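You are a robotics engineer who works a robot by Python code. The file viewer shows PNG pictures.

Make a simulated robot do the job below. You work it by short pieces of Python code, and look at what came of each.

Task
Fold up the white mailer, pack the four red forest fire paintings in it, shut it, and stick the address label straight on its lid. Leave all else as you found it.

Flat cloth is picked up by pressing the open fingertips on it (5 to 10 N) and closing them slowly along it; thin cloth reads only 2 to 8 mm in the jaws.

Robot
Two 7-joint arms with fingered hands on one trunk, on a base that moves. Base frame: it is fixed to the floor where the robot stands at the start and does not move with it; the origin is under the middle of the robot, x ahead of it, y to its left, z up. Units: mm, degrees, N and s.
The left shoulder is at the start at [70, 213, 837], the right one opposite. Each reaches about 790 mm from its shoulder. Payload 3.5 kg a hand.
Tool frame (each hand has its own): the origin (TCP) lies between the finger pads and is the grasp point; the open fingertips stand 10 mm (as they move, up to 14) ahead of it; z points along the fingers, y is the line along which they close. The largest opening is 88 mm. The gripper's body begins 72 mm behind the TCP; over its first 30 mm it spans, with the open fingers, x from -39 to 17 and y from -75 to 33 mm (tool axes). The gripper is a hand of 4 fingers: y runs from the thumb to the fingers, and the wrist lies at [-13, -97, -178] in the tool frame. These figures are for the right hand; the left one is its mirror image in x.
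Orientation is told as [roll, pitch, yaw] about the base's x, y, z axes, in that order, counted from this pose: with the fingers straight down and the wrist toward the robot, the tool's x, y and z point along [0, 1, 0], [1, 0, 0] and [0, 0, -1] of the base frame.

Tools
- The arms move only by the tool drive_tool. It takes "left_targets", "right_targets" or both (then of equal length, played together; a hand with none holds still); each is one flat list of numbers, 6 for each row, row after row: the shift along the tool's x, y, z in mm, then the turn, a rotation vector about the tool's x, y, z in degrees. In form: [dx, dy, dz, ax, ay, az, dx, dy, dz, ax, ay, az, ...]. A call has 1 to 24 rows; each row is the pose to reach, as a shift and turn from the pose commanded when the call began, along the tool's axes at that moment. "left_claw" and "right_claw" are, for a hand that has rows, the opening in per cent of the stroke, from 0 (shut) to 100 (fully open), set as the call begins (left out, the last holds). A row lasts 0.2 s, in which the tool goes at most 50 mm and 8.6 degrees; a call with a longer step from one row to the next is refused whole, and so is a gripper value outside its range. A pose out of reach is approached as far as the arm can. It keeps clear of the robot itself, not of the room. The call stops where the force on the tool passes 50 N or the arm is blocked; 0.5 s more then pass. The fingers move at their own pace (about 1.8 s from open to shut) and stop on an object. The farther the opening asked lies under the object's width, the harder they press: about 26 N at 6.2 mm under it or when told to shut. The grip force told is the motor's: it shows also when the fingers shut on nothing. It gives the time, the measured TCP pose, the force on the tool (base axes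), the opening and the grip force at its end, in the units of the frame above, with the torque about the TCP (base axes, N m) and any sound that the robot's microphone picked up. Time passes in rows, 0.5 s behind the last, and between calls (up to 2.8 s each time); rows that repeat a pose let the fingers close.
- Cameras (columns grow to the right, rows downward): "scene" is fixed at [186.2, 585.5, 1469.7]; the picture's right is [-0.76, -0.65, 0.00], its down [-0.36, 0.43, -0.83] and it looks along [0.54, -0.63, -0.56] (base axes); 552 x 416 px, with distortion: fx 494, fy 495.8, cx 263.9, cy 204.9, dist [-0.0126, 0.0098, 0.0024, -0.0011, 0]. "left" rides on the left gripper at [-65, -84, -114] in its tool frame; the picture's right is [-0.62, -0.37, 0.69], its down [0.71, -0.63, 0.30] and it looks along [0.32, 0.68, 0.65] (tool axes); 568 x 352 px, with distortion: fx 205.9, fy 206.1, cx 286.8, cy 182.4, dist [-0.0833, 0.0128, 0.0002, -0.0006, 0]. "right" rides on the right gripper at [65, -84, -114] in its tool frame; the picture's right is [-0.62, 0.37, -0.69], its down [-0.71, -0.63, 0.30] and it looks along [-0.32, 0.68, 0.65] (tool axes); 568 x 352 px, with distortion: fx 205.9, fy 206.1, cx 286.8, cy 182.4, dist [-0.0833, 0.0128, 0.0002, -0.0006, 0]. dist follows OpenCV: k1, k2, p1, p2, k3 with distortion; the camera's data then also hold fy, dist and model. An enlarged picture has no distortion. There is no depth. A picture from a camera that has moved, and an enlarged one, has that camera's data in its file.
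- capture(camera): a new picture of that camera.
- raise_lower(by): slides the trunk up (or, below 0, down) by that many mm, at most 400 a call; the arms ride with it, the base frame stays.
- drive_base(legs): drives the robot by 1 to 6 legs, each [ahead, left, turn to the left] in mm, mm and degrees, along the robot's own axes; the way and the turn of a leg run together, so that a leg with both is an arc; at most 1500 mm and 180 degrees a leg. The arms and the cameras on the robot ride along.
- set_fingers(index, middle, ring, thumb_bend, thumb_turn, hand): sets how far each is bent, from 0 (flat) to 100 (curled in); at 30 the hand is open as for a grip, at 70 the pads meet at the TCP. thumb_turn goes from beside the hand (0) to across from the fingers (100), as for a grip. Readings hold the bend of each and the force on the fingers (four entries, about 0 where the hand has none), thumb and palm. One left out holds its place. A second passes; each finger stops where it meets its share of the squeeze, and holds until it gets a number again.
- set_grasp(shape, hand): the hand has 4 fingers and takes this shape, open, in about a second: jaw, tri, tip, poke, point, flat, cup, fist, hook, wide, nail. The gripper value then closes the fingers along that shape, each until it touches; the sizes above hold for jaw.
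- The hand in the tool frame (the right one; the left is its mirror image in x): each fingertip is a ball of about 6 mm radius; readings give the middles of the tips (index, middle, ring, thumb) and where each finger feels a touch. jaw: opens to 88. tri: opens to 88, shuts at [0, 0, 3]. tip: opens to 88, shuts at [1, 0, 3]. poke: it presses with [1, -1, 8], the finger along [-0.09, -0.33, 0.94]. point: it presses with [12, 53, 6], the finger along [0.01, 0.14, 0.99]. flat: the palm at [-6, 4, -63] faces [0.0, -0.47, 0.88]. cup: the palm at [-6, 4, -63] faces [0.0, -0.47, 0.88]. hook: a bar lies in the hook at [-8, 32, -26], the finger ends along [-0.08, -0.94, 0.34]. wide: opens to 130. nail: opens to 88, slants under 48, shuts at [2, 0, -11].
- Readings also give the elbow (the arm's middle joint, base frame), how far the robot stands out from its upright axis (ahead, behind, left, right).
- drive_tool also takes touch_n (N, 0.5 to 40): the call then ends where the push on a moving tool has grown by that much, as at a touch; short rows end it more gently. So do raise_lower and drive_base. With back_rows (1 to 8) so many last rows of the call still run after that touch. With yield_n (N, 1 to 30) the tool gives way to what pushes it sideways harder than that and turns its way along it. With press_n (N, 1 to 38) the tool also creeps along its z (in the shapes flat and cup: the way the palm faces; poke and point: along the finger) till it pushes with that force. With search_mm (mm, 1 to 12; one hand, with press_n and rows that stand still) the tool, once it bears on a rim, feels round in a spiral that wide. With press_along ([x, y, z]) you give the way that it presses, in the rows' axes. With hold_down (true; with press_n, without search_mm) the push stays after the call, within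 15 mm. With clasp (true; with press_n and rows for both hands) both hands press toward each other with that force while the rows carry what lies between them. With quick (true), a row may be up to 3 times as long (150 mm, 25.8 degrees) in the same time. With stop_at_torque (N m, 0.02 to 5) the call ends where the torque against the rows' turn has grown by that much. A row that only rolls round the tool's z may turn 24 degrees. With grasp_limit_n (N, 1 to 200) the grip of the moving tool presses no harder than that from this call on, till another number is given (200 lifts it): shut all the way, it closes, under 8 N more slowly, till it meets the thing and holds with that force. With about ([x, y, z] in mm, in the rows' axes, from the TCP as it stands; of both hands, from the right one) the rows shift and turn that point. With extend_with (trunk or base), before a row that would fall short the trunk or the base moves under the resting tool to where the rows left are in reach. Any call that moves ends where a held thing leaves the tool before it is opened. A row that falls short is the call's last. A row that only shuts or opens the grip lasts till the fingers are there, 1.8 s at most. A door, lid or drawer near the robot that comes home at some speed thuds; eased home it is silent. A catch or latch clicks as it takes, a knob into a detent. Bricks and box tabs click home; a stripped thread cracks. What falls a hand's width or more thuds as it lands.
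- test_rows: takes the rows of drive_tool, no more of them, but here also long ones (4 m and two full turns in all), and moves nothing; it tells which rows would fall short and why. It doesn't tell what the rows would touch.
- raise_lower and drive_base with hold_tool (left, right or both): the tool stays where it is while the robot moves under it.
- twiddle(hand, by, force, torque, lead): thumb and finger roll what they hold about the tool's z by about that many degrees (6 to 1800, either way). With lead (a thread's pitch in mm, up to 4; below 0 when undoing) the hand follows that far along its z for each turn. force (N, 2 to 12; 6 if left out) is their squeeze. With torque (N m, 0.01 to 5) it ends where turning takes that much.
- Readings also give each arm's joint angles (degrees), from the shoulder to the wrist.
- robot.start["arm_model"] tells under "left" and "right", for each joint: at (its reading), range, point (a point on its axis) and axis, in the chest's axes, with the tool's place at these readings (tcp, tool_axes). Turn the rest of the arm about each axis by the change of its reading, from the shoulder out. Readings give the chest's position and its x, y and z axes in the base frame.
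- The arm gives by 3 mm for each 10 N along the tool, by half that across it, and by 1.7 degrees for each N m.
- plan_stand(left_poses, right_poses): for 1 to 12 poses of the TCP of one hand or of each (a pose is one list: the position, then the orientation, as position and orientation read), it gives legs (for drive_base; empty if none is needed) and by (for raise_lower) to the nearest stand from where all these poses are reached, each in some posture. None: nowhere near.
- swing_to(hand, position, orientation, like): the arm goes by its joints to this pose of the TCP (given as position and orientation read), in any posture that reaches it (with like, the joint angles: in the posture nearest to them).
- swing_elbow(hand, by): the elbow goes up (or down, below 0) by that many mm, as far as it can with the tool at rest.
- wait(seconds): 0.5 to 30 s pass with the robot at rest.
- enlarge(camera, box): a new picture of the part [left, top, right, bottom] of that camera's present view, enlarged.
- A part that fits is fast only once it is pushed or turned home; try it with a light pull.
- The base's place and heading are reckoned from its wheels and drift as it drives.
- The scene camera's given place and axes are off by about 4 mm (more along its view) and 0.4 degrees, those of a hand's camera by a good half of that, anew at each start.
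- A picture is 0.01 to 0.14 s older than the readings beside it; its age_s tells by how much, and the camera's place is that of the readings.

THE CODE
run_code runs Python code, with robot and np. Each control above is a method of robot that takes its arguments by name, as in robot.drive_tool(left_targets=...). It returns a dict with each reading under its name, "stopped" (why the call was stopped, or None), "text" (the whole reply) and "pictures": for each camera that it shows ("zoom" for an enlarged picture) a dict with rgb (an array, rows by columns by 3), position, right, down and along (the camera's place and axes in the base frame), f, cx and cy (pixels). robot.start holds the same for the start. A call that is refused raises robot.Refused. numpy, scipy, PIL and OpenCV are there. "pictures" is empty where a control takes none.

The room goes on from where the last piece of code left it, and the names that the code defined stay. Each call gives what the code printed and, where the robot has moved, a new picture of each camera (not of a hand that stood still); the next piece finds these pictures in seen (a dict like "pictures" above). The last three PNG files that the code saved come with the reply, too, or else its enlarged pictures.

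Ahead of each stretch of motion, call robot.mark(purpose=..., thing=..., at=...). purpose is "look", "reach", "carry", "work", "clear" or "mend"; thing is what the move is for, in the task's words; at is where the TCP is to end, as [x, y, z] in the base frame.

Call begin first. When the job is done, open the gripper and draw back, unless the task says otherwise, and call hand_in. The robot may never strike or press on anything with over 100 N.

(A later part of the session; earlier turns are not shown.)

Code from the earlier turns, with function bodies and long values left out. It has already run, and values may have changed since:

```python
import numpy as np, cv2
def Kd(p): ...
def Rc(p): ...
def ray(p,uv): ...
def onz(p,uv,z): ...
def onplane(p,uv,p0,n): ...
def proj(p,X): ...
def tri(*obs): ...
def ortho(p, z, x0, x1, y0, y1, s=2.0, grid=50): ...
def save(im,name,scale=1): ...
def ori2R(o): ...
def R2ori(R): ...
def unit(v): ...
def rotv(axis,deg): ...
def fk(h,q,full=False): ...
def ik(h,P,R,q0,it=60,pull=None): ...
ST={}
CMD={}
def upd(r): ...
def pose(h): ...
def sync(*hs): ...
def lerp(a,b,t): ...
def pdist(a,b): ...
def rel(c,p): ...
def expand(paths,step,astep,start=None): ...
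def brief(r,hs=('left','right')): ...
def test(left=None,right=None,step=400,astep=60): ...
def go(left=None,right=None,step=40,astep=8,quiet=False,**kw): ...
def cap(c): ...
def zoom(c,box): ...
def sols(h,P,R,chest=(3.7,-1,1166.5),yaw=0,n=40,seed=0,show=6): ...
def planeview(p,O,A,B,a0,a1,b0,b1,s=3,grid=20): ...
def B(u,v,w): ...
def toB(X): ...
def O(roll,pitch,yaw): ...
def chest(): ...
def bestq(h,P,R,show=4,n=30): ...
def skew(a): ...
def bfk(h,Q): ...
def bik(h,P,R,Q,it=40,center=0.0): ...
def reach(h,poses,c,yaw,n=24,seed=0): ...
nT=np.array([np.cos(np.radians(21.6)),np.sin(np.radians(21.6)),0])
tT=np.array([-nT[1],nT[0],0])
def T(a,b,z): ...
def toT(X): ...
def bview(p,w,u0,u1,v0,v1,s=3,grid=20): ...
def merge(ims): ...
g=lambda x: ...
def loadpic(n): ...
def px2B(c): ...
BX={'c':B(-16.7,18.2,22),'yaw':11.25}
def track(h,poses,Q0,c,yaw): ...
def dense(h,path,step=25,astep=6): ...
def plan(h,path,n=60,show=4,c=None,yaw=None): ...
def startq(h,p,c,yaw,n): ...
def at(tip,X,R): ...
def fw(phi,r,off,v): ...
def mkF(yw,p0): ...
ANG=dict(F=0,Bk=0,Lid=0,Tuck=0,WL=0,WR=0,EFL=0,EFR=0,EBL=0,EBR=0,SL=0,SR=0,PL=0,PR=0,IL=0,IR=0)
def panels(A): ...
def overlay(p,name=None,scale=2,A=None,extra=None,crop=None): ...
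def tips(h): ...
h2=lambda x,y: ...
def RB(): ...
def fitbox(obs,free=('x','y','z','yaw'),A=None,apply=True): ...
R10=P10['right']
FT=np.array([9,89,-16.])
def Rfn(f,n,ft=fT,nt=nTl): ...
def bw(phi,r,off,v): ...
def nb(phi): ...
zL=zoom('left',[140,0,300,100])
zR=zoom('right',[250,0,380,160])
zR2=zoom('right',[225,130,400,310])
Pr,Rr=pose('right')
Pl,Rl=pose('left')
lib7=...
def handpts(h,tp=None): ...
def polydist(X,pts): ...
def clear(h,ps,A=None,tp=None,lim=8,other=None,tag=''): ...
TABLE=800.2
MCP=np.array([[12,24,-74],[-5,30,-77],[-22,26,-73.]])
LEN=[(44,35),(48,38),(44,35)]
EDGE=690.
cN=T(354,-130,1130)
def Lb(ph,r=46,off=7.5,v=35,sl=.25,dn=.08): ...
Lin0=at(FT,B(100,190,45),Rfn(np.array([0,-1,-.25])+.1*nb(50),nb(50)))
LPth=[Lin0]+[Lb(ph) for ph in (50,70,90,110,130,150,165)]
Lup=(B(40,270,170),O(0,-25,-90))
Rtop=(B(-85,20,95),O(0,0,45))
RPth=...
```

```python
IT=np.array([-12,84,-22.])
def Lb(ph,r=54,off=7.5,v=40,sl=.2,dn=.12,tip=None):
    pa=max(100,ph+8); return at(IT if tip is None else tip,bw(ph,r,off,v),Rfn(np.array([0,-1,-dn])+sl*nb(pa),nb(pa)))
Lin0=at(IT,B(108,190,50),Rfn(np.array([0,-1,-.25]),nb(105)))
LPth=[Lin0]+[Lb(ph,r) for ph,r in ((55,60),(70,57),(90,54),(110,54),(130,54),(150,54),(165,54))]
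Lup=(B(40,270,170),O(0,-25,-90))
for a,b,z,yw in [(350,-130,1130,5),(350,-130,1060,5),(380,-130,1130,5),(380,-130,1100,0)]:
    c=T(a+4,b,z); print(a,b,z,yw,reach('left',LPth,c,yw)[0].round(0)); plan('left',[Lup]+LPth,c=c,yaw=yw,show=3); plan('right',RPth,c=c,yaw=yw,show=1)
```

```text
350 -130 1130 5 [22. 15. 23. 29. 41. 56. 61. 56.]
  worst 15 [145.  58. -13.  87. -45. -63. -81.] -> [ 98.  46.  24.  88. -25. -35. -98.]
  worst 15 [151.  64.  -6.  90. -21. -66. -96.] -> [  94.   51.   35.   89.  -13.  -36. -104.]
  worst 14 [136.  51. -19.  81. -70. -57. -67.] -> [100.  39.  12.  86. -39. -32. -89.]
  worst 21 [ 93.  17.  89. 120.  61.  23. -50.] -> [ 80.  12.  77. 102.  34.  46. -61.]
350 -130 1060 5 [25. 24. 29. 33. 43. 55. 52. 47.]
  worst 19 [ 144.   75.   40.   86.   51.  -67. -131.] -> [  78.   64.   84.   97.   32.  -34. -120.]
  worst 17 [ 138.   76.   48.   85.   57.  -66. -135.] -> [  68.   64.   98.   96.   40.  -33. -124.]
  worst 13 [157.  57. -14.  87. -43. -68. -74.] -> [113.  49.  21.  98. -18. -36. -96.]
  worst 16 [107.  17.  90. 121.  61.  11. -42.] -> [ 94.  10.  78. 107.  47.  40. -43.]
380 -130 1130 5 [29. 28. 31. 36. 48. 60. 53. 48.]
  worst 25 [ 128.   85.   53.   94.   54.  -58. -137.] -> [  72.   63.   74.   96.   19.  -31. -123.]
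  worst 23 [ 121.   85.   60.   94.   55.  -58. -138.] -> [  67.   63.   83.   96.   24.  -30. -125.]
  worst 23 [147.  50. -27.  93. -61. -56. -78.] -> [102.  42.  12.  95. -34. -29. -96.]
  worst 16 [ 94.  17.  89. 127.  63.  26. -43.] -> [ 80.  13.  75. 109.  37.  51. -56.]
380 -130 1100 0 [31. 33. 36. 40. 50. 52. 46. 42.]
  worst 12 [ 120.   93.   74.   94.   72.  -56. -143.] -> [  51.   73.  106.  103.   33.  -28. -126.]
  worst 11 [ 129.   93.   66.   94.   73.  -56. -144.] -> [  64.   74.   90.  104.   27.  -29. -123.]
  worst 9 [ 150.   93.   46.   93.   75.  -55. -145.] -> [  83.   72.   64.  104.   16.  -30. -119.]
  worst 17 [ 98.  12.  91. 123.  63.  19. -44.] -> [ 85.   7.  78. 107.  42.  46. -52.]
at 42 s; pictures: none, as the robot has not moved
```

```python
sync()
Rtop=(B(-85,20,92),O(0,0,45))
Lw=[(CMD['left'][0]+[0,0,30],CMD['left'][1]),(B(25,160,130),O(0,-12,-90)),Lup]
Rw=[(CMD['right'][0]+[0,0,32],CMD['right'][1]),(B(-80,-50,92),O(0,0,45)),Rtop]
t=test(left=Lw,right=Rw)
if 'every row' in t['text']:
    robot.mark(purpose="reach",thing="white mailer",at=list(Lup[0]))
    r=go(left=Lw,right=Rw,step=[20,40,40],right_claw=0,grasp_limit_n=200)
```

```text
every row is in reach
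left fingertips at the last pose, as now bent (base frame): [[790.0, 348.0, 987.0], [803.0, 351.0, 986.0], [816.0, 357.0, 989.0], [766.0, 434.0, 948.0]]
right fingertips at the last pose, as now bent (base frame): [[753.0, 152.0, 894.0], [766.0, 146.0, 894.0], [778.0, 139.0, 896.0], [724.0, 83.0, 894.0]]
  off left 4.1 0.6
t 47.3 stopped: None
  left [780.9, 392.8, 969.0] [-0.6, -24.8, -71.5] F [0.1, 0.6, -0.3] T [0.0, -0.02, -0.04] w 83.2 ff [0.1, 0.0, 0.0, 0.0, 0.0, 0.0] q [75.2, 29.6, 56.7, 25.1, -40.5, -86.3, -79.6]
  right [740.8, 116.3, 896.5] [-0.1, -0.3, 63.3] F [-0.2, 0.2, 0.3] T [0.0, -0.05, 0.01] w 6.4 ff [0.0, 0.0, 0.1, 0.0, 0.0, 0.0] q [69.4, 35.2, 86.3, 113.8, 43.1, 39.0, -74.4]
  > left joints allow a turn about the tool's z of: [10.0, -230.0]
  > right joints allow a turn about the tool's z of: [30.0, -150.0]
at 47 s; pictures: scene, right, left
```

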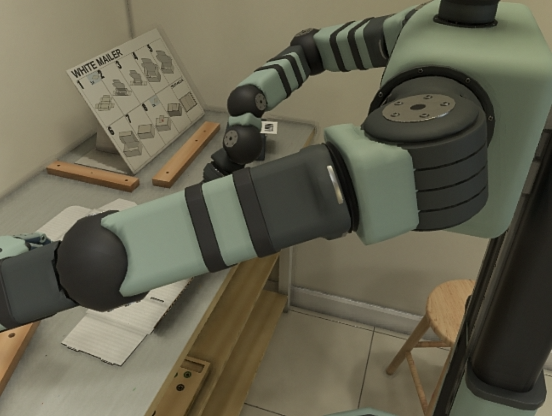

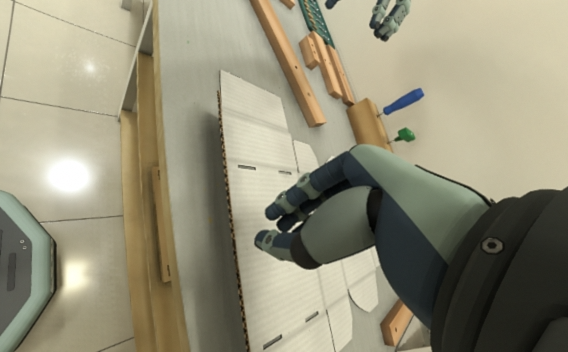

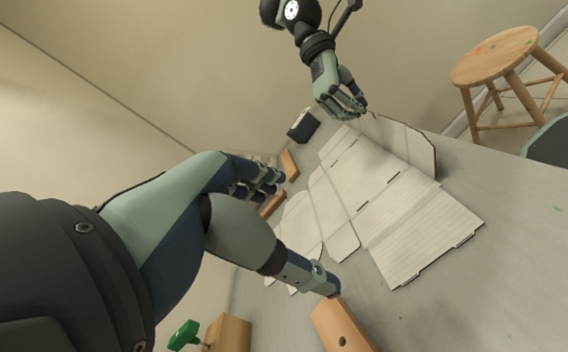

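```python
x,y,hd=ST['robot x, y, heading']; print(toT([x,y,0]),hd)
robot.mark(purpose="reach",thing="white mailer",at=list(ST['left_position']))
r=upd(robot.drive_base(legs=[[68.6,28,-16.8]],hold_tool='both')); print(r['stopped'],ST['robot x, y, heading'])
r=upd(robot.raise_lower(by=-125,hold_tool='both')); print(r['stopped'])
r=upd(robot.set_grasp(shape='flat',hand='left')); sync(); brief(r); print(ST['left_fingertips'],ST['left_bend'],toT(chest()[0]))
```

```text
[ 298.06256044 -148.23363338    0.        ] 21.8
None [392.7, 19.5, 4.8]
None
t 54.1 stopped: None
  left [782.3, 387.9, 969.3] [-0.7, -24.7, -72.0] F [-0.3, -0.4, -0.2] T [0.01, -0.02, -0.04] w 0.0 ff [0.0, 0.0, 0.1, 0.0, 0.0, 0.0] q [134.2, 41.5, -32.2, 86.0, -83.7, -46.1, -66.4]
  right [741.8, 112.7, 897.6] [0.1, -0.1, 62.8] F [-0.4, -0.3, -0.7] T [0.02, -0.02, -0.05] w 0.0 ff [0.0, 0.0, 0.1, 0.0, 0.0, 0.1] q [86.7, 18.2, 95.8, 125.3, 69.1, 26.9, -47.6]
[[-9.3, 76.3, -14.9], [9.1, 87.8, -13.4], [26.5, 79.0, -17.3], [-40.1, 43.3, -36.9]] [4.0, 1.0, 4.0, 34.0, 23.0] [ 373.35364929 -124.58977711 1131.1       ]
at 54 s; pictures: scene, right, left
```

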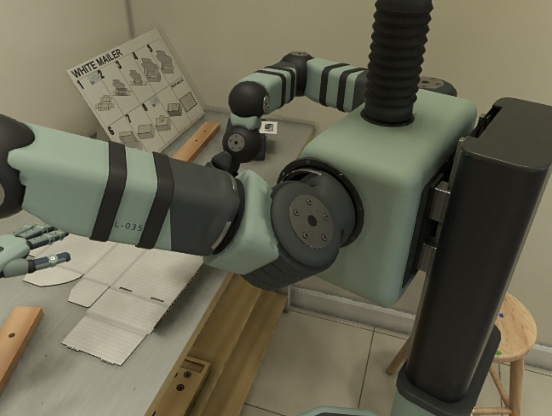

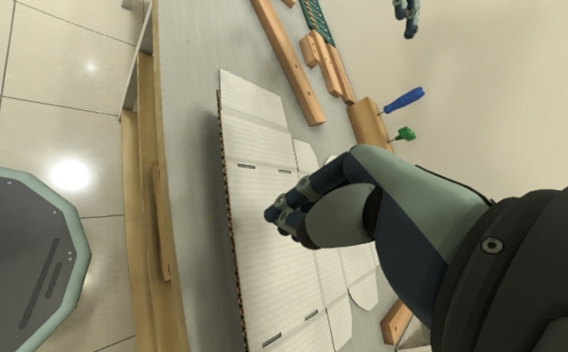

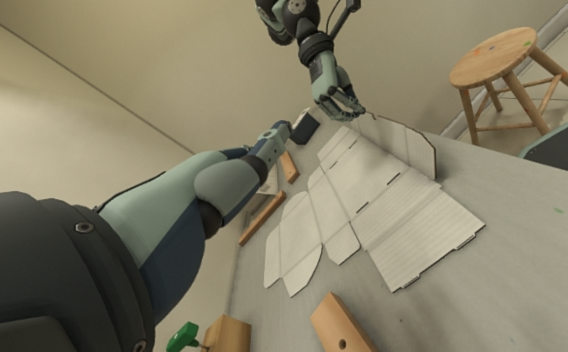

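```python
P11=seen
zL=zoom('left',[310,95,500,300]); overlay(zL,'a.png'); overlay(P11['right'],'b.png')
```

```text
at 54 s; pictures: a.png, b.png
```

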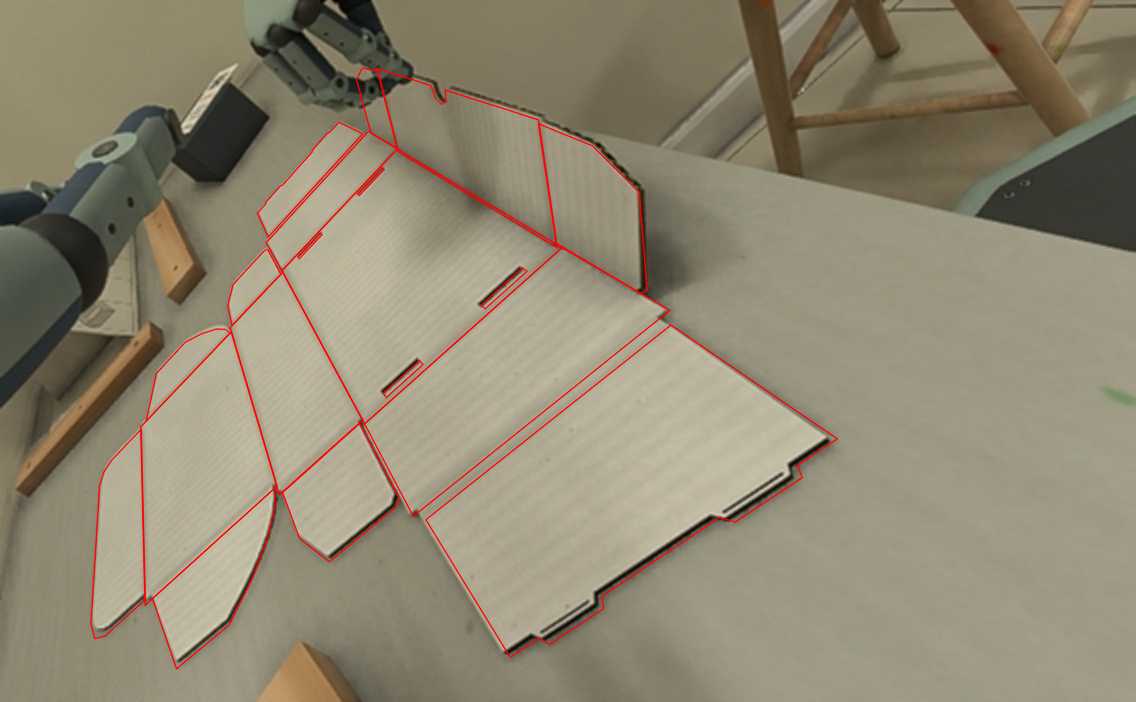

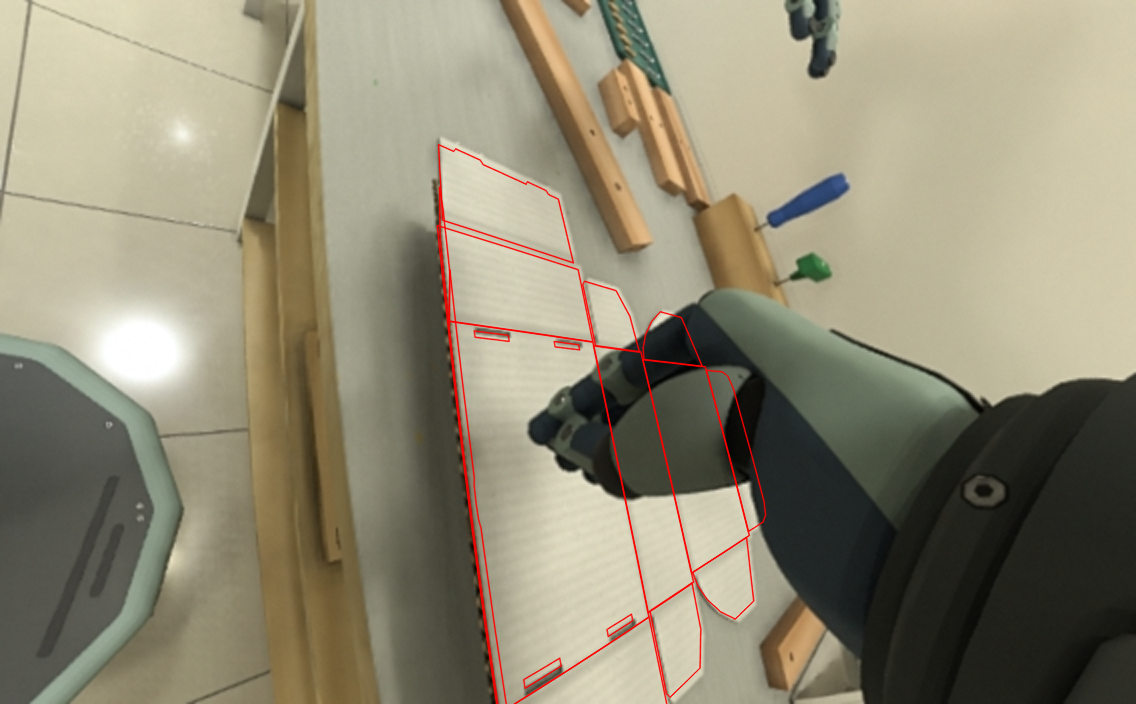

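```python
ANG['F']=59.5
TB=np.array([0,-7,3.]); print(ST['right_fingertips'])
Rt=[at(TB,fw(ph,56,-6.5,22)+[0,0,dz],O(0,0,45)) for ph,dz in [(60,8),(50,0),(35,0),(20,0),(6,0)]]
IT=np.array(ST['left_fingertips'][0])
Lwait=at(IT,B(115,215,95),Rfn(np.array([-.1,-1,-.3]),nb(115)))
sync(); t=test(left=[Lwait],right=Rt)
if 'every row' in t['text']:
    robot.mark(purpose="work",thing="white mailer",at=list(Rt[-1][0]))
    E=expand({'right':Rt},8,8)['right']; n=len(E)
    r=go(left=[lerp(CMD['left'],Lwait,(i+1)/n) for i in range(n)],right=E,step=45,astep=8.4); print(toB(tips('right')).round(1))
```

```text
[[4.3, -0.5, 2.2], [-10.8, 0.7, 2.1], [-23.1, 3.3, 1.5], [-2.0, 2.2, -1.7]]
every row is in reach
left fingertips at the last pose, as now bent (base frame): [[872.0, 365.0, 897.0], [886.0, 362.0, 881.0], [887.0, 376.0, 866.0], [851.0, 391.0, 935.0]]
right fingertips at the last pose, as now bent (base frame): [[704.0, 114.0, 814.0], [718.0, 108.0, 814.0], [731.0, 105.0, 815.0], [711.0, 114.0, 817.0]]
t 57.9 stopped: None
  left [810.4, 409.5, 881.8] [-62.1, -0.4, -43.6] F [1.0, -0.5, -0.1] T [-0.01, -0.01, 0.04] w 0.0 ff [0.0, 0.1, 0.0, 0.0, 0.0, 0.1] q [78.5, 53.6, 57.9, 40.9, -20.1, -100.1, -37.2]
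  right [707.8, 112.8, 818.2] [0.1, 0.1, 63.3] F [0.4, -0.1, 2.2] T [-0.01, 0.0, 0.0] w 0.0 ff [0.0, 0.0, 0.0, 0.1, 0.0, 0.0] q [75.6, 17.5, 86.7, 125.2, 60.4, 41.2, -56.0]
  > left joints allow a turn about the tool's z of: [0.0, -160.0]
  > right joints allow a turn about the tool's z of: [10.0, -130.0]
[[-122.1   29.1   12.2]
 [-111.2   20.1   12.1]
 [-100.1   11.5   15.6]
 [-114.5   28.5   16.2]]
at 58 s; pictures: scene, right, left
```

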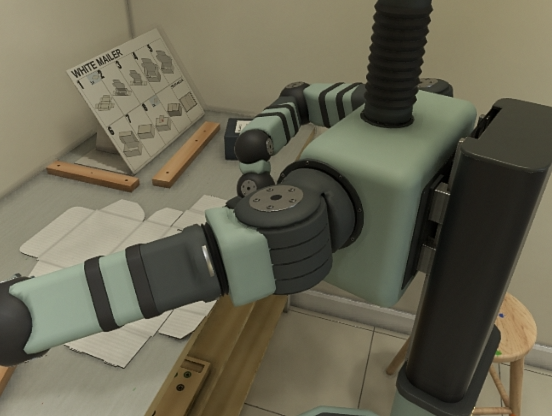

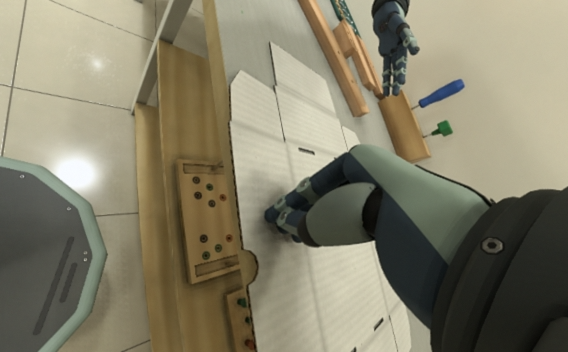

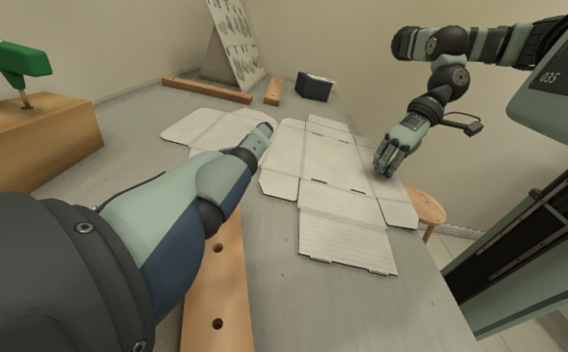

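```python
P12=seen; ANG['F']=5
zL=zoom('left',[150,90,430,280]); overlay(zL,'a.png'); zS=zoom('scene',[10,185,200,310]); save(zS['rgb'],'b.png',2); save(zL['rgb'],'c.png',2)
```

```text
at 60 s; pictures: a.png, b.png, c.png
```

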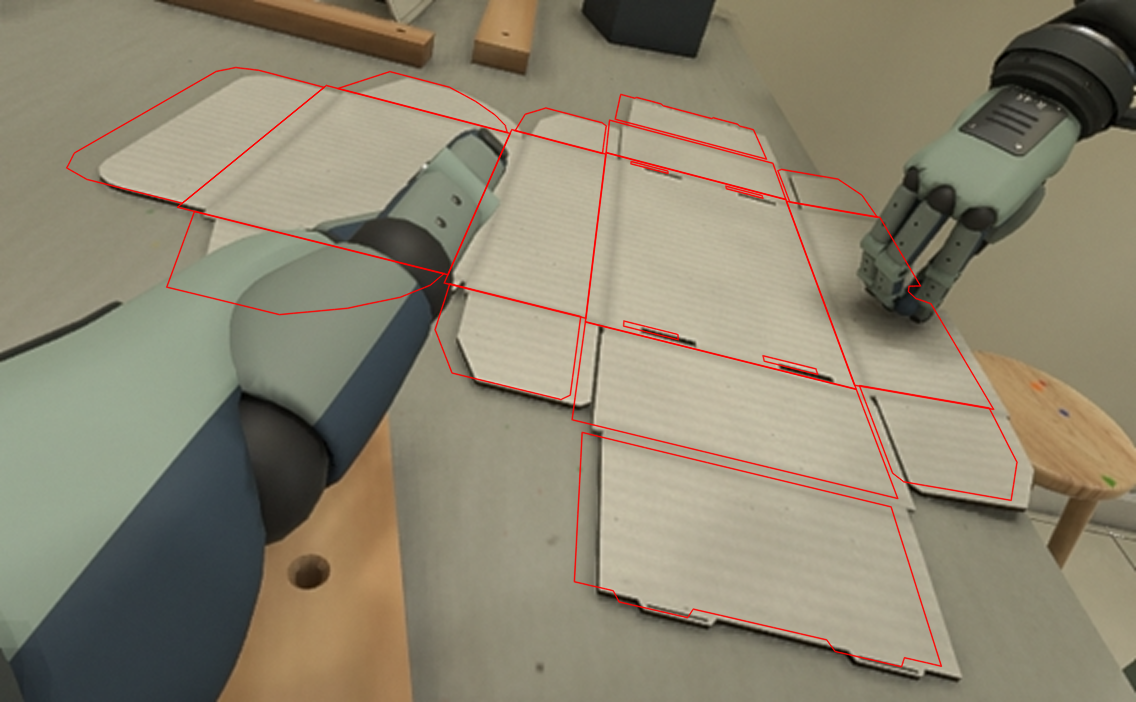

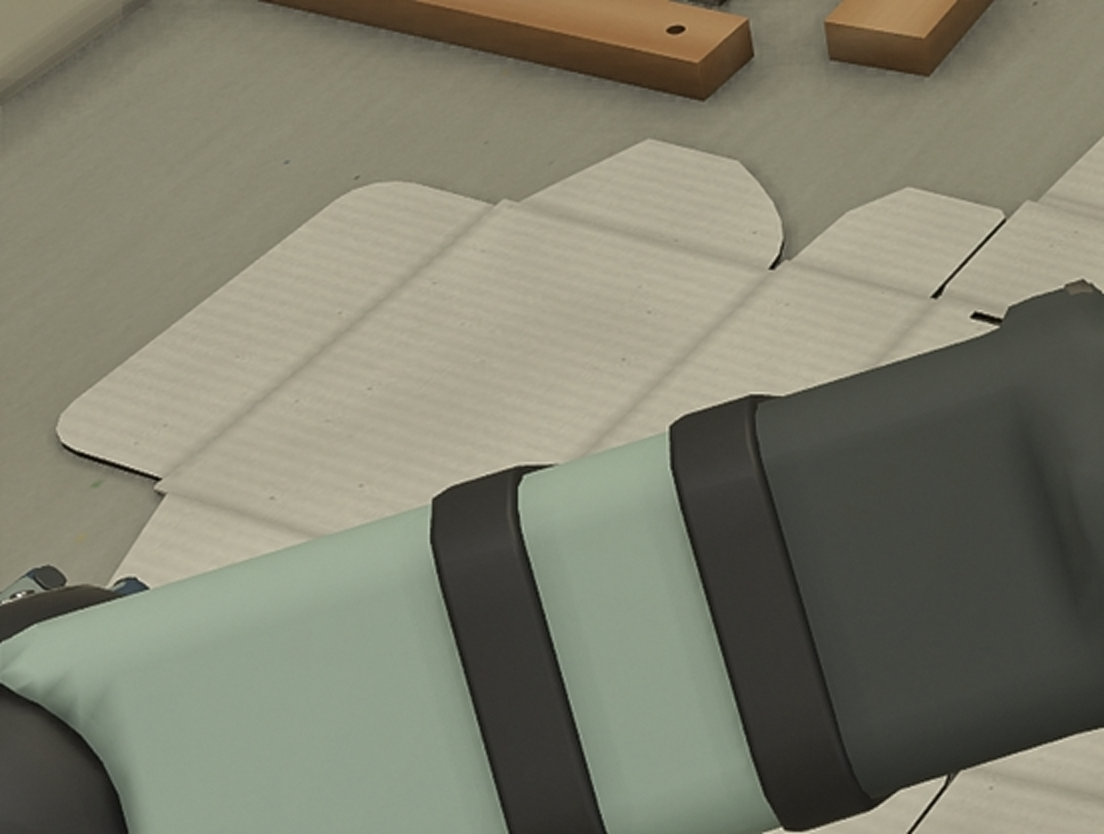

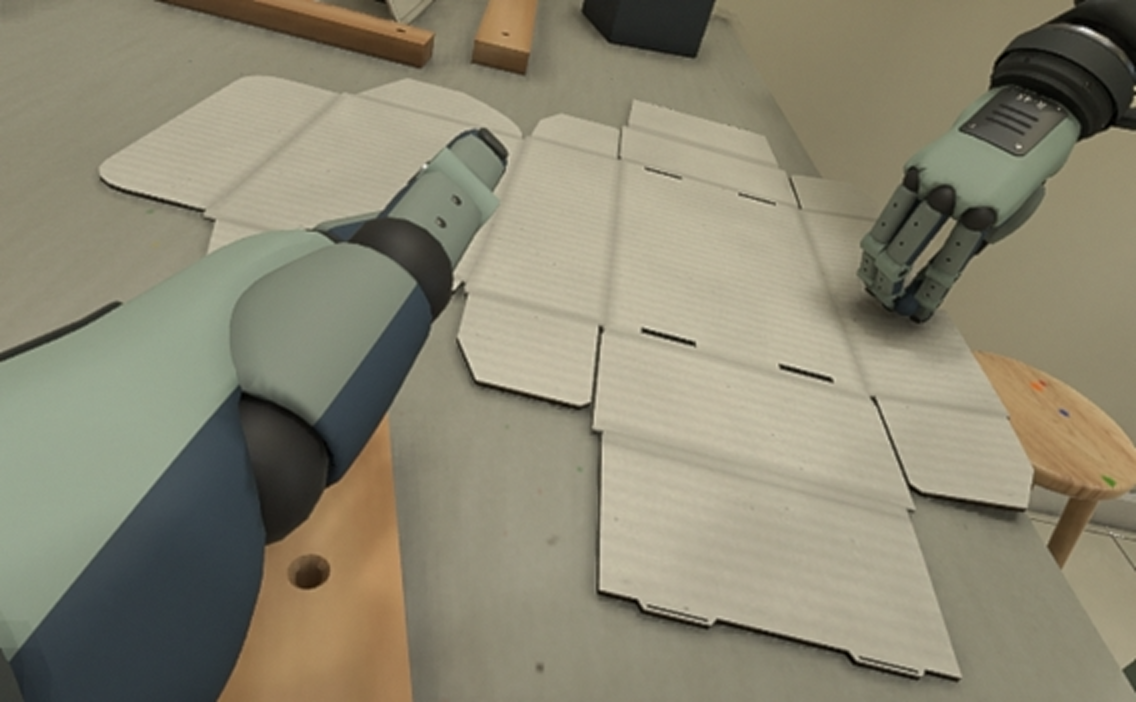

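```python
R12=P12['right']
obs=[(zL,'floor',(35,101),h2(668,337)),(zL,'floor',(-35,101),h2(806,373)),(zL,'floor',(35,-101),h2(664,173)),(zL,'floor',(-35,-101),h2(757,199)),(zL,'IL',(60.5,249),h2(601,589)),(zL,'IL',(-60.5,249),h2(960,675)),(zL,'Lid',(265,96.8),h2(205,212)),(R12,'floor',(-35,101),(306,151)),(R12,'floor',(-35,-101),(378,324)),(R12,'IL',(-60.5,249),(269,42))]
fitbox(obs,('x','y','z','yaw','pitch'),apply=False); fitbox(obs,('x','y','yaw')); print(toT(BX['c']))
zR=zoom('right',[170,0,330,130]); save(zR['rgb'],'a.png',2)
save(planeview(R12,T(0,0,TABLE),-tT,-nT,-300,300,-800,-600,2,20),'b.png')
save(planeview(P12['left'],T(0,0,TABLE),-tT,-nT,-200,500,-800,-600,1.7,20),'c.png')
```

```text
{'x': 820.8, 'y': 130.6, 'z': 808.6, 'yaw': 18.2, 'pitch': 0.4} res [ 2.   2.6  6.1  5.9  3.5  5.2 11.1  7.8 30.   6.6]
{'x': 821.5, 'y': 128.2, 'yaw': 18.4} res [ 3.   1.5  5.8  4.3  4.7  3.5 10.1  2.6 35.3  0.5]
[ 810.96273043 -183.2350926   802.79999   ]
at 60 s; pictures: a.png, b.png, c.png
```

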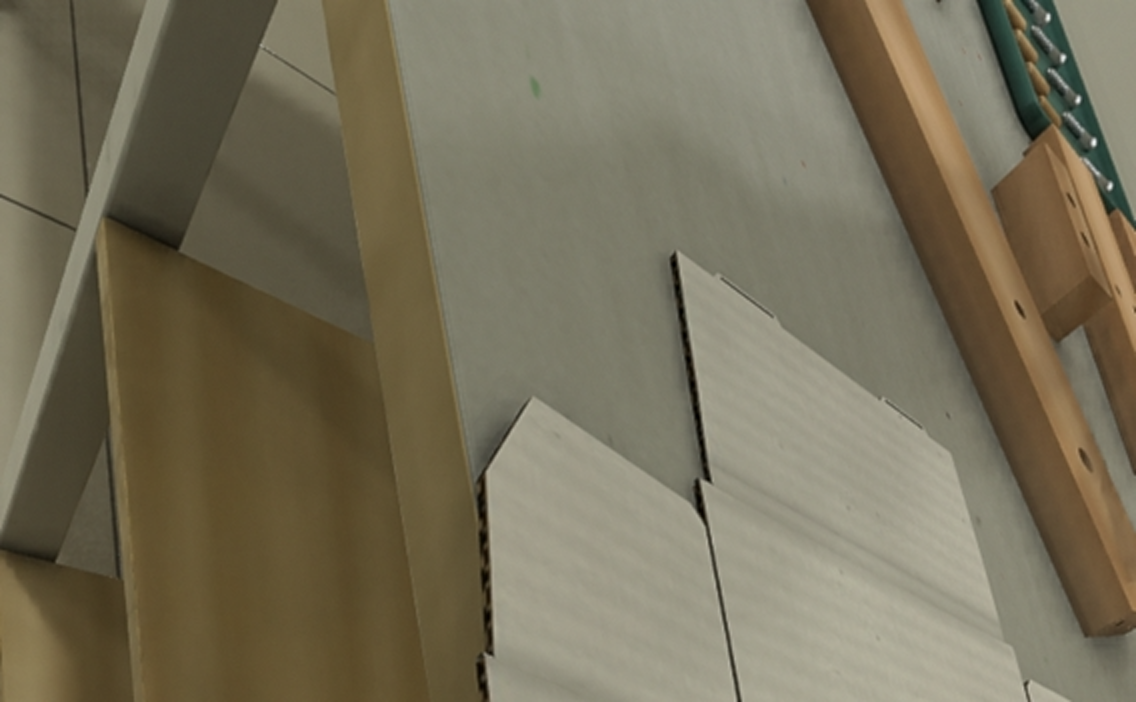

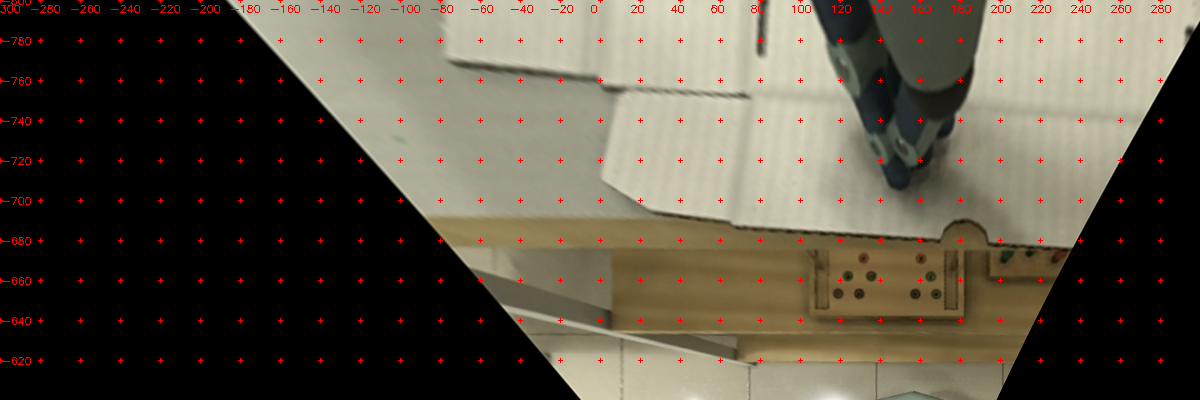

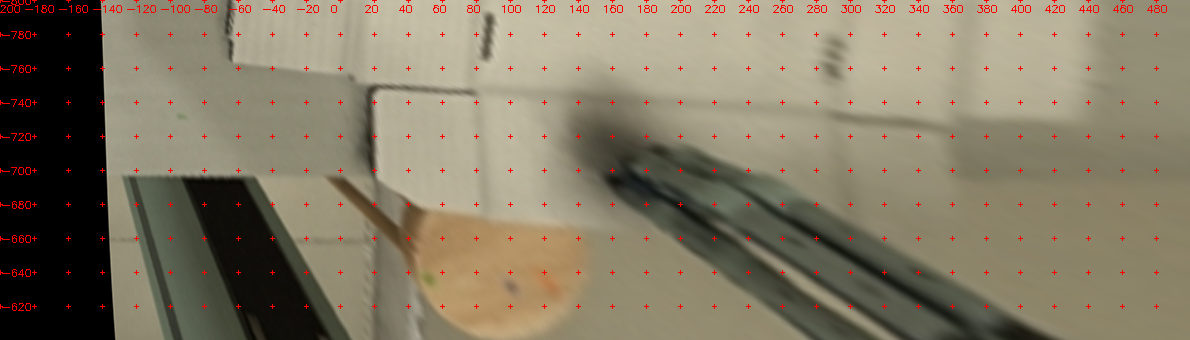

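```python
obs[8]=(R12,'floor',(35,-101),(378,324)); fitbox(obs,('x','y','yaw')); print(toT(BX['c'])); EDGE=694.
TH70=np.array([0,-37.5,2.5]); MI70=np.array([-9.4,36.6,2.9])
def Rpress(uT,v,yaw,dz=0,pitch=0): return at(TH70,B(uT,v,6+dz),O(0,pitch,yaw))
for yw in (0,15,30):
    p=Rpress(-54,60,yw); q=(p[0]-nT*82,rotv([0,0,1],3)@p[1])
    print(yw); plan('right',[(B(-95,35,75),O(0,0,30)),Rpress(-54,60,yw,25),p,q],show=2)
    test(right=[(B(-95,35,75),O(0,0,30)),Rpress(-54,60,yw,25),p,q])
```

```text
{'x': 818.4, 'y': 122.2, 'yaw': 17.5} res [0.9 1.4 1.2 2.2 1.3 1.3 2.9 2.3 4.1 2. ]
[ 805.89876961 -187.63825986  802.79999   ]
0
  worst 2 [109.   2.  72. 128.  59.  32. -10.] -> [100. -21.  66. 114.  80.  34.  33.]
  worst 2 [109.   1.  72. 128.  58.  32. -10.] -> [101. -21.  65. 114.  79.  34.  33.]
every row is in reach
right fingertips at the last pose, as now bent (base frame): [[703.0, 146.0, 809.0], [712.0, 133.0, 808.0], [718.0, 122.0, 810.0], [716.0, 144.0, 812.0]]
15
  worst 11 [105.   3.  76. 127.  64.  33. -11.] -> [ 96. -12.  69. 117.  72.  41.   8.]
  worst 9 [109.   2.  72. 128.  59.  32. -10.] -> [ 99. -14.  66. 117.  68.  40.  10.]
every row is in reach
right fingertips at the last pose, as now bent (base frame): [[699.0, 153.0, 809.0], [711.0, 143.0, 808.0], [719.0, 135.0, 810.0], [711.0, 155.0, 812.0]]
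30
  worst 17 [105.   3.  76. 127.  64.  33. -11.] -> [ 94.  -5.  69. 118.  57.  42. -20.]
  worst 16 [109.   2.  72. 128.  59.  32. -10.] -> [ 98.  -6.  66. 118.  54.  40. -18.]
every row is in reach
right fingertips at the last pose, as now bent (base frame): [[692.0, 159.0, 809.0], [706.0, 153.0, 808.0], [717.0, 147.0, 810.0], [704.0, 164.0, 812.0]]
at 60 s; pictures: scene
```

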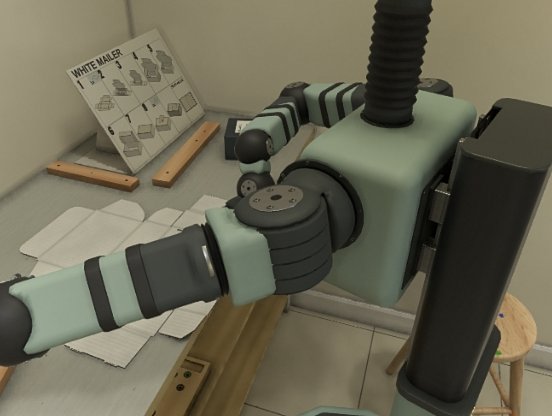

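```python
robot.mark(purpose="mend",thing="white mailer",at=list(Rpress(-54,55,15)[0]))
sync('right')
r=go(right=[at(TB,fw(35,52,-8,30),O(0,0,40)),(B(-75,40,62),O(0,0,32))],step=22,quiet=True)
r=go(right=[(B(-35,58,62),O(0,0,20)),Rpress(-54,55,15,28),Rpress(-54,55,15,5)],step=[12,10,8],right_claw=70)
print(toB(tips('right')).round(1)); ANG['F']=45
zL=zoom('left',[150,90,430,280]); overlay(zL,'a.png')
```

```text
t 63.7 stopped: None
  right [783.2, 178.3, 813.7] [-0.1, 0.0, 32.3] F [-0.5, -0.6, 0.1] T [0.0, -0.02, -0.01] w 60.9 ff [0.1, 0.0, 0.1, 0.0, 0.0, 0.0] q [92.1, -6.4, 73.8, 101.1, 65.5, 37.6, -13.3]
  > right joints allow a turn about the tool's z of: [30.0, -130.0]
[[ 18.6  77.9   7.7]
 [ 20.5  64.7   7.7]
 [ 25.3  51.4   9.6]
 [-52.1  54.6   8.5]]
at 64 s; pictures: scene, right, a.png
```

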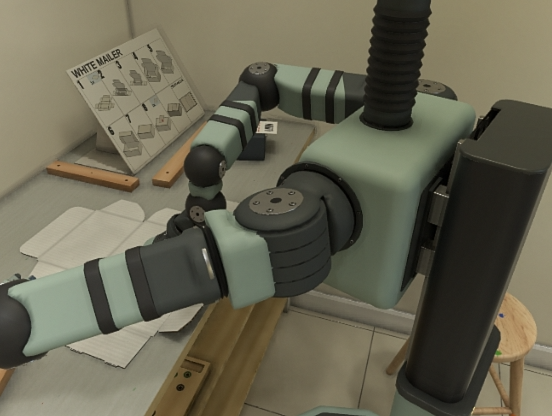

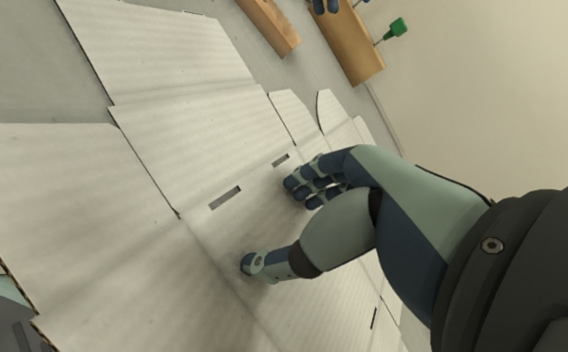

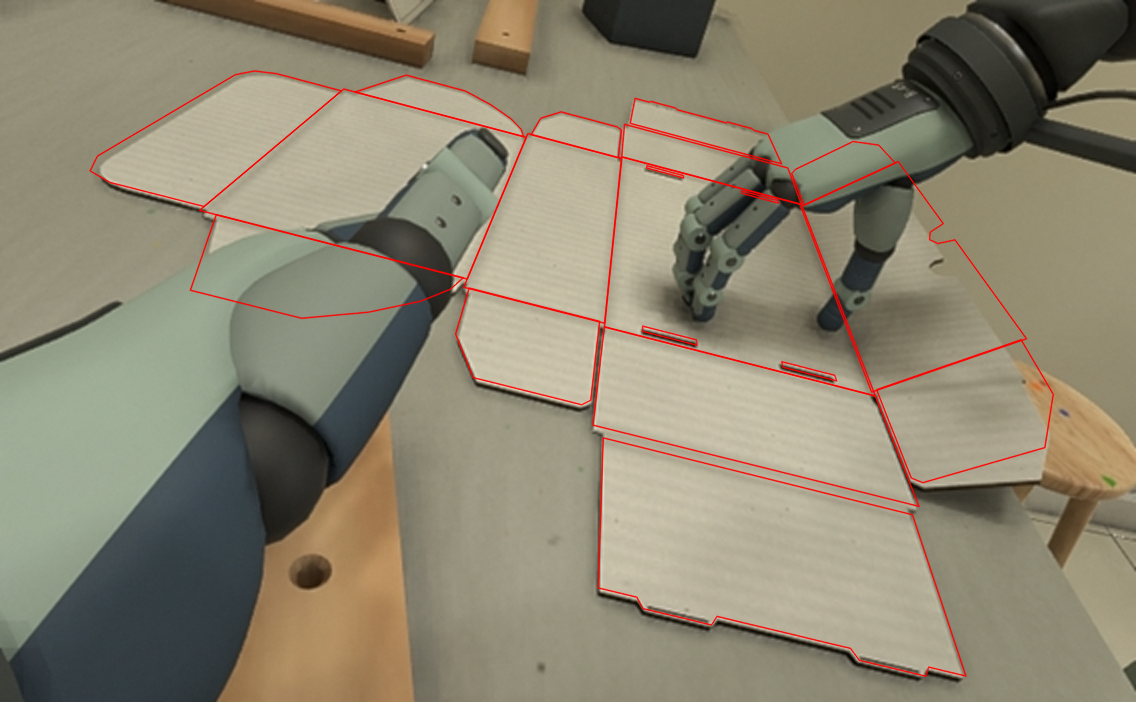

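```python
ANG['F']=30; sync('right')
P,R=CMD['right']; c_old=BX['c'].copy(); y_old=BX['yaw']
Rz=rotv([0,0,1],21.6-y_old); c_new=c_old-nT*(toT(c_old)[0]-(EDGE+33))
p0=(P+[0,0,-3.0],R); p1=(c_new+Rz@(p0[0]-c_old),Rz@R)
ss=lambda t:t*t*(3-2*t)
robot.mark(purpose="work",thing="white mailer",at=list(p1[0]))
r=go(right=[p0]*4+[lerp(p0,p1,ss((i+1)/10)) for i in range(10)],press_n=9)
BX['c']=c_new; BX['yaw']=21.6
print(toB(tips('right')).round(1))
zL=zoom('left',[190,90,500,290]); overlay(zL,'a.png'); overlay(cap('right'),'b.png')
```

```text
t 67.0 stopped: None
  right [707.4, 146.6, 812.8] [0.1, -0.2, 36.4] F [2.0, 1.5, 9.5] T [0.01, 0.0, 0.02] w 49.7 ff [1.6, 1.3, 0.0, 0.0, 7.3, 0.0] q [93.2, -9.4, 71.9, 118.2, 75.6, 43.1, 6.1]
  > right_touch: [[8.1, 37.0, 9.3], [-6.8, 33.6, 9.6], -, [2.2, -29.3, 10.0]]
  > right joints allow a turn about the tool's z of: [20.0, -150.0]
[[ 15.6  76.6   6.6]
 [ 19.8  63.3   7. ]
 [ 26.7  50.9   8.8]
 [-39.9  56.4   7.7]]
at 67 s; pictures: scene, right, a.png, b.png
```

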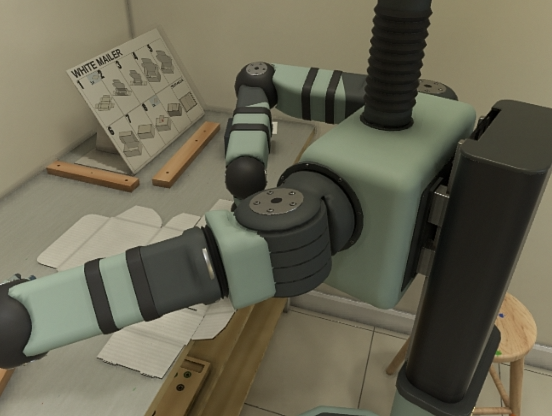

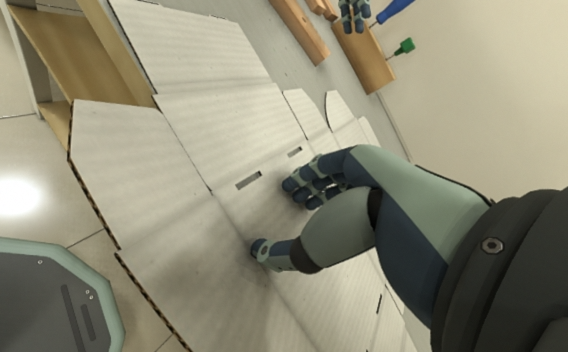

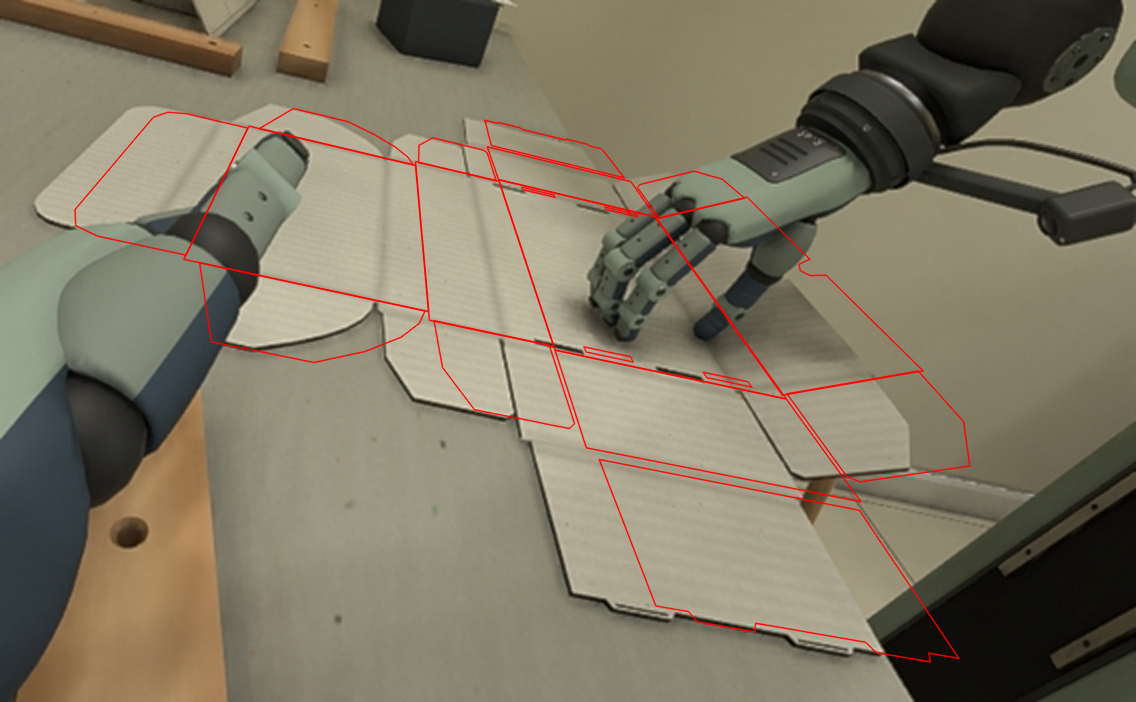

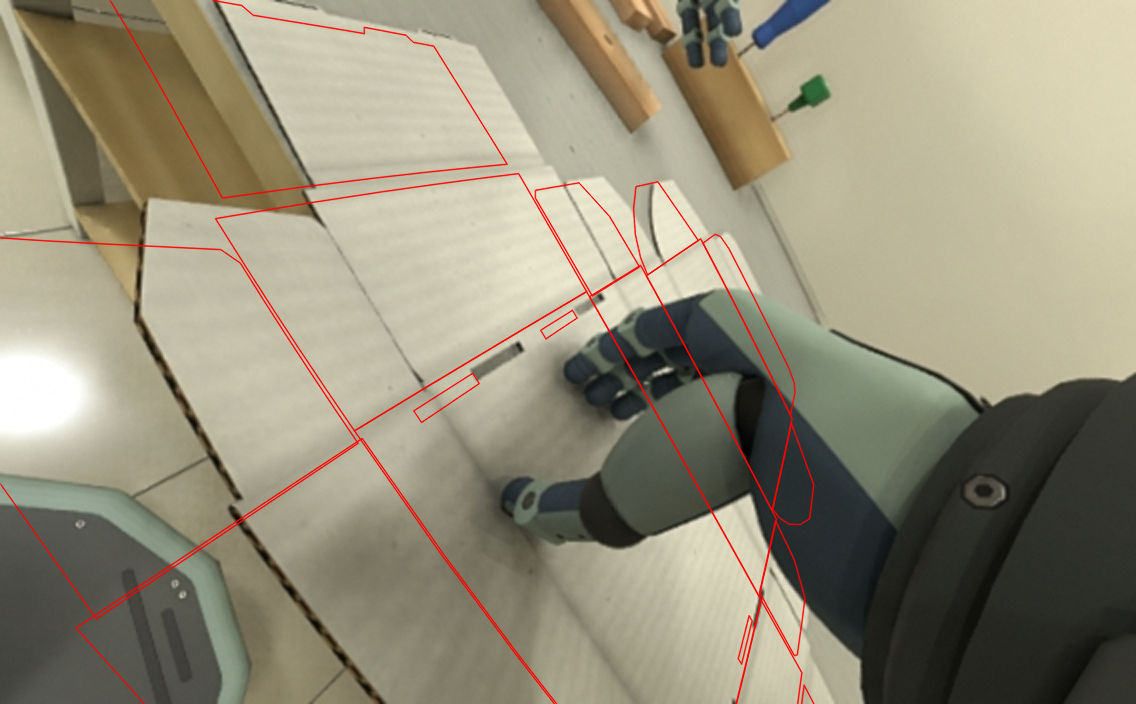

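```python
R13=cap('right')
obs=[(zL,'floor',(35,101),h2(559,346)),(zL,'floor',(-35,101),h2(680,374)),(zL,'floor',(35,-101),h2(509,188)),(zL,'floor',(-35,-101),h2(592,208)),(zL,'IL',(60.5,249),h2(572,592)),(zL,'IL',(-60.5,249),h2(884,651)),(R13,'floor',(-35,101),h2(497,360)),(R13,'floor',(35,101),h2(590,304)),(R13,'floor',(35,-101),h2(758,607)),(R13,'EFL',(-118,166),h2(149,199)),(zL,'EFL',(-118,166),h2(908,466))]
fitbox(obs,('x','y','z','yaw','pitch','F'),apply=False); fitbox(obs,('x','y','yaw','F')); print(toT(BX['c'])); print(toB(tips('right')).round(1),toT(tips('right')[3]),ST['right_bend'])
```

```text
{'x': 768.5, 'y': 103.4, 'z': 801.9, 'yaw': 20.3, 'pitch': -0.8, 'F': 26.6} res [1.  0.5 1.8 1.  0.8 0.7 0.4 1.1 3.2 2.6 1.6]
{'x': 768.6, 'y': 103.6, 'yaw': 20.3, 'F': 23.8} res [1.2 1.5 2.1 2.1 0.8 0.6 1.3 0.7 3.1 2.  2.3]
[ 752.74182639 -186.55364298  802.79999   ]
[[-11.9  75.2   6.6]
 [ -7.4  62.1   7. ]
 [ -0.2  49.8   8.8]
 [-66.9  53.8   7.7]] [ 687.10013214 -131.21986551  810.50960889] [44.0, 44.0, 42.0, 50.0, 100.0]
at 67 s; pictures: none, as the robot has not moved
```

```python
sync('right'); P,R=CMD['right']
p0=Rpress(-53,55,15,2.0,pitch=2.0)
r=go(right=[(P+[0,0,7],R),(p0[0]+[0,0,5],p0[1]),p0],step=14,quiet=True)
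print(toB(tips('right')).round(1))
p0=(p0[0]+[0,0,-2],p0[1]); p1=(p0[0]-nT*32,rotv([0,0,1],1.3)@p0[1])
r=go(right=[p0]*4+[lerp(p0,p1,ss((i+1)/6)) for i in range(6)],press_n=8)
BX['c']=BX['c']-nT*26
print(toB(tips('right')).round(1))
zL=zoom('left',[190,90,500,290]); overlay(zL,'a.png'); R13=cap('right'); overlay(R13,'b.png')
```

```text
[[ 12.4  77.8   6.9]
 [ 17.5  65.4   7.5]
 [ 22.9  52.2  10.3]
 [-54.6  55.5   9.2]]
t 70.7 stopped: None
  right [701.2, 148.1, 813.5] [-0.5, 1.4, 36.7] F [3.5, 2.3, 9.8] T [-0.04, 0.02, 0.02] w 58.9 ff [0.0, 4.7, 0.0, 0.0, 6.0, 0.0] q [97.5, -11.6, 70.6, 118.5, 73.1, 38.8, 8.0]
  > right_touch: [-, [-6.7, 35.0, 9.7], -, [1.7, -39.9, 8.7]]
  > right joints allow a turn about the tool's z of: [20.0, -150.0]
[[ 12.7  81.1   6.9]
 [ 14.1  67.2   7. ]
 [ 19.9  54.2   9.9]
 [-56.1  54.6   9.8]]
at 71 s; pictures: scene, right, a.png, b.png
```

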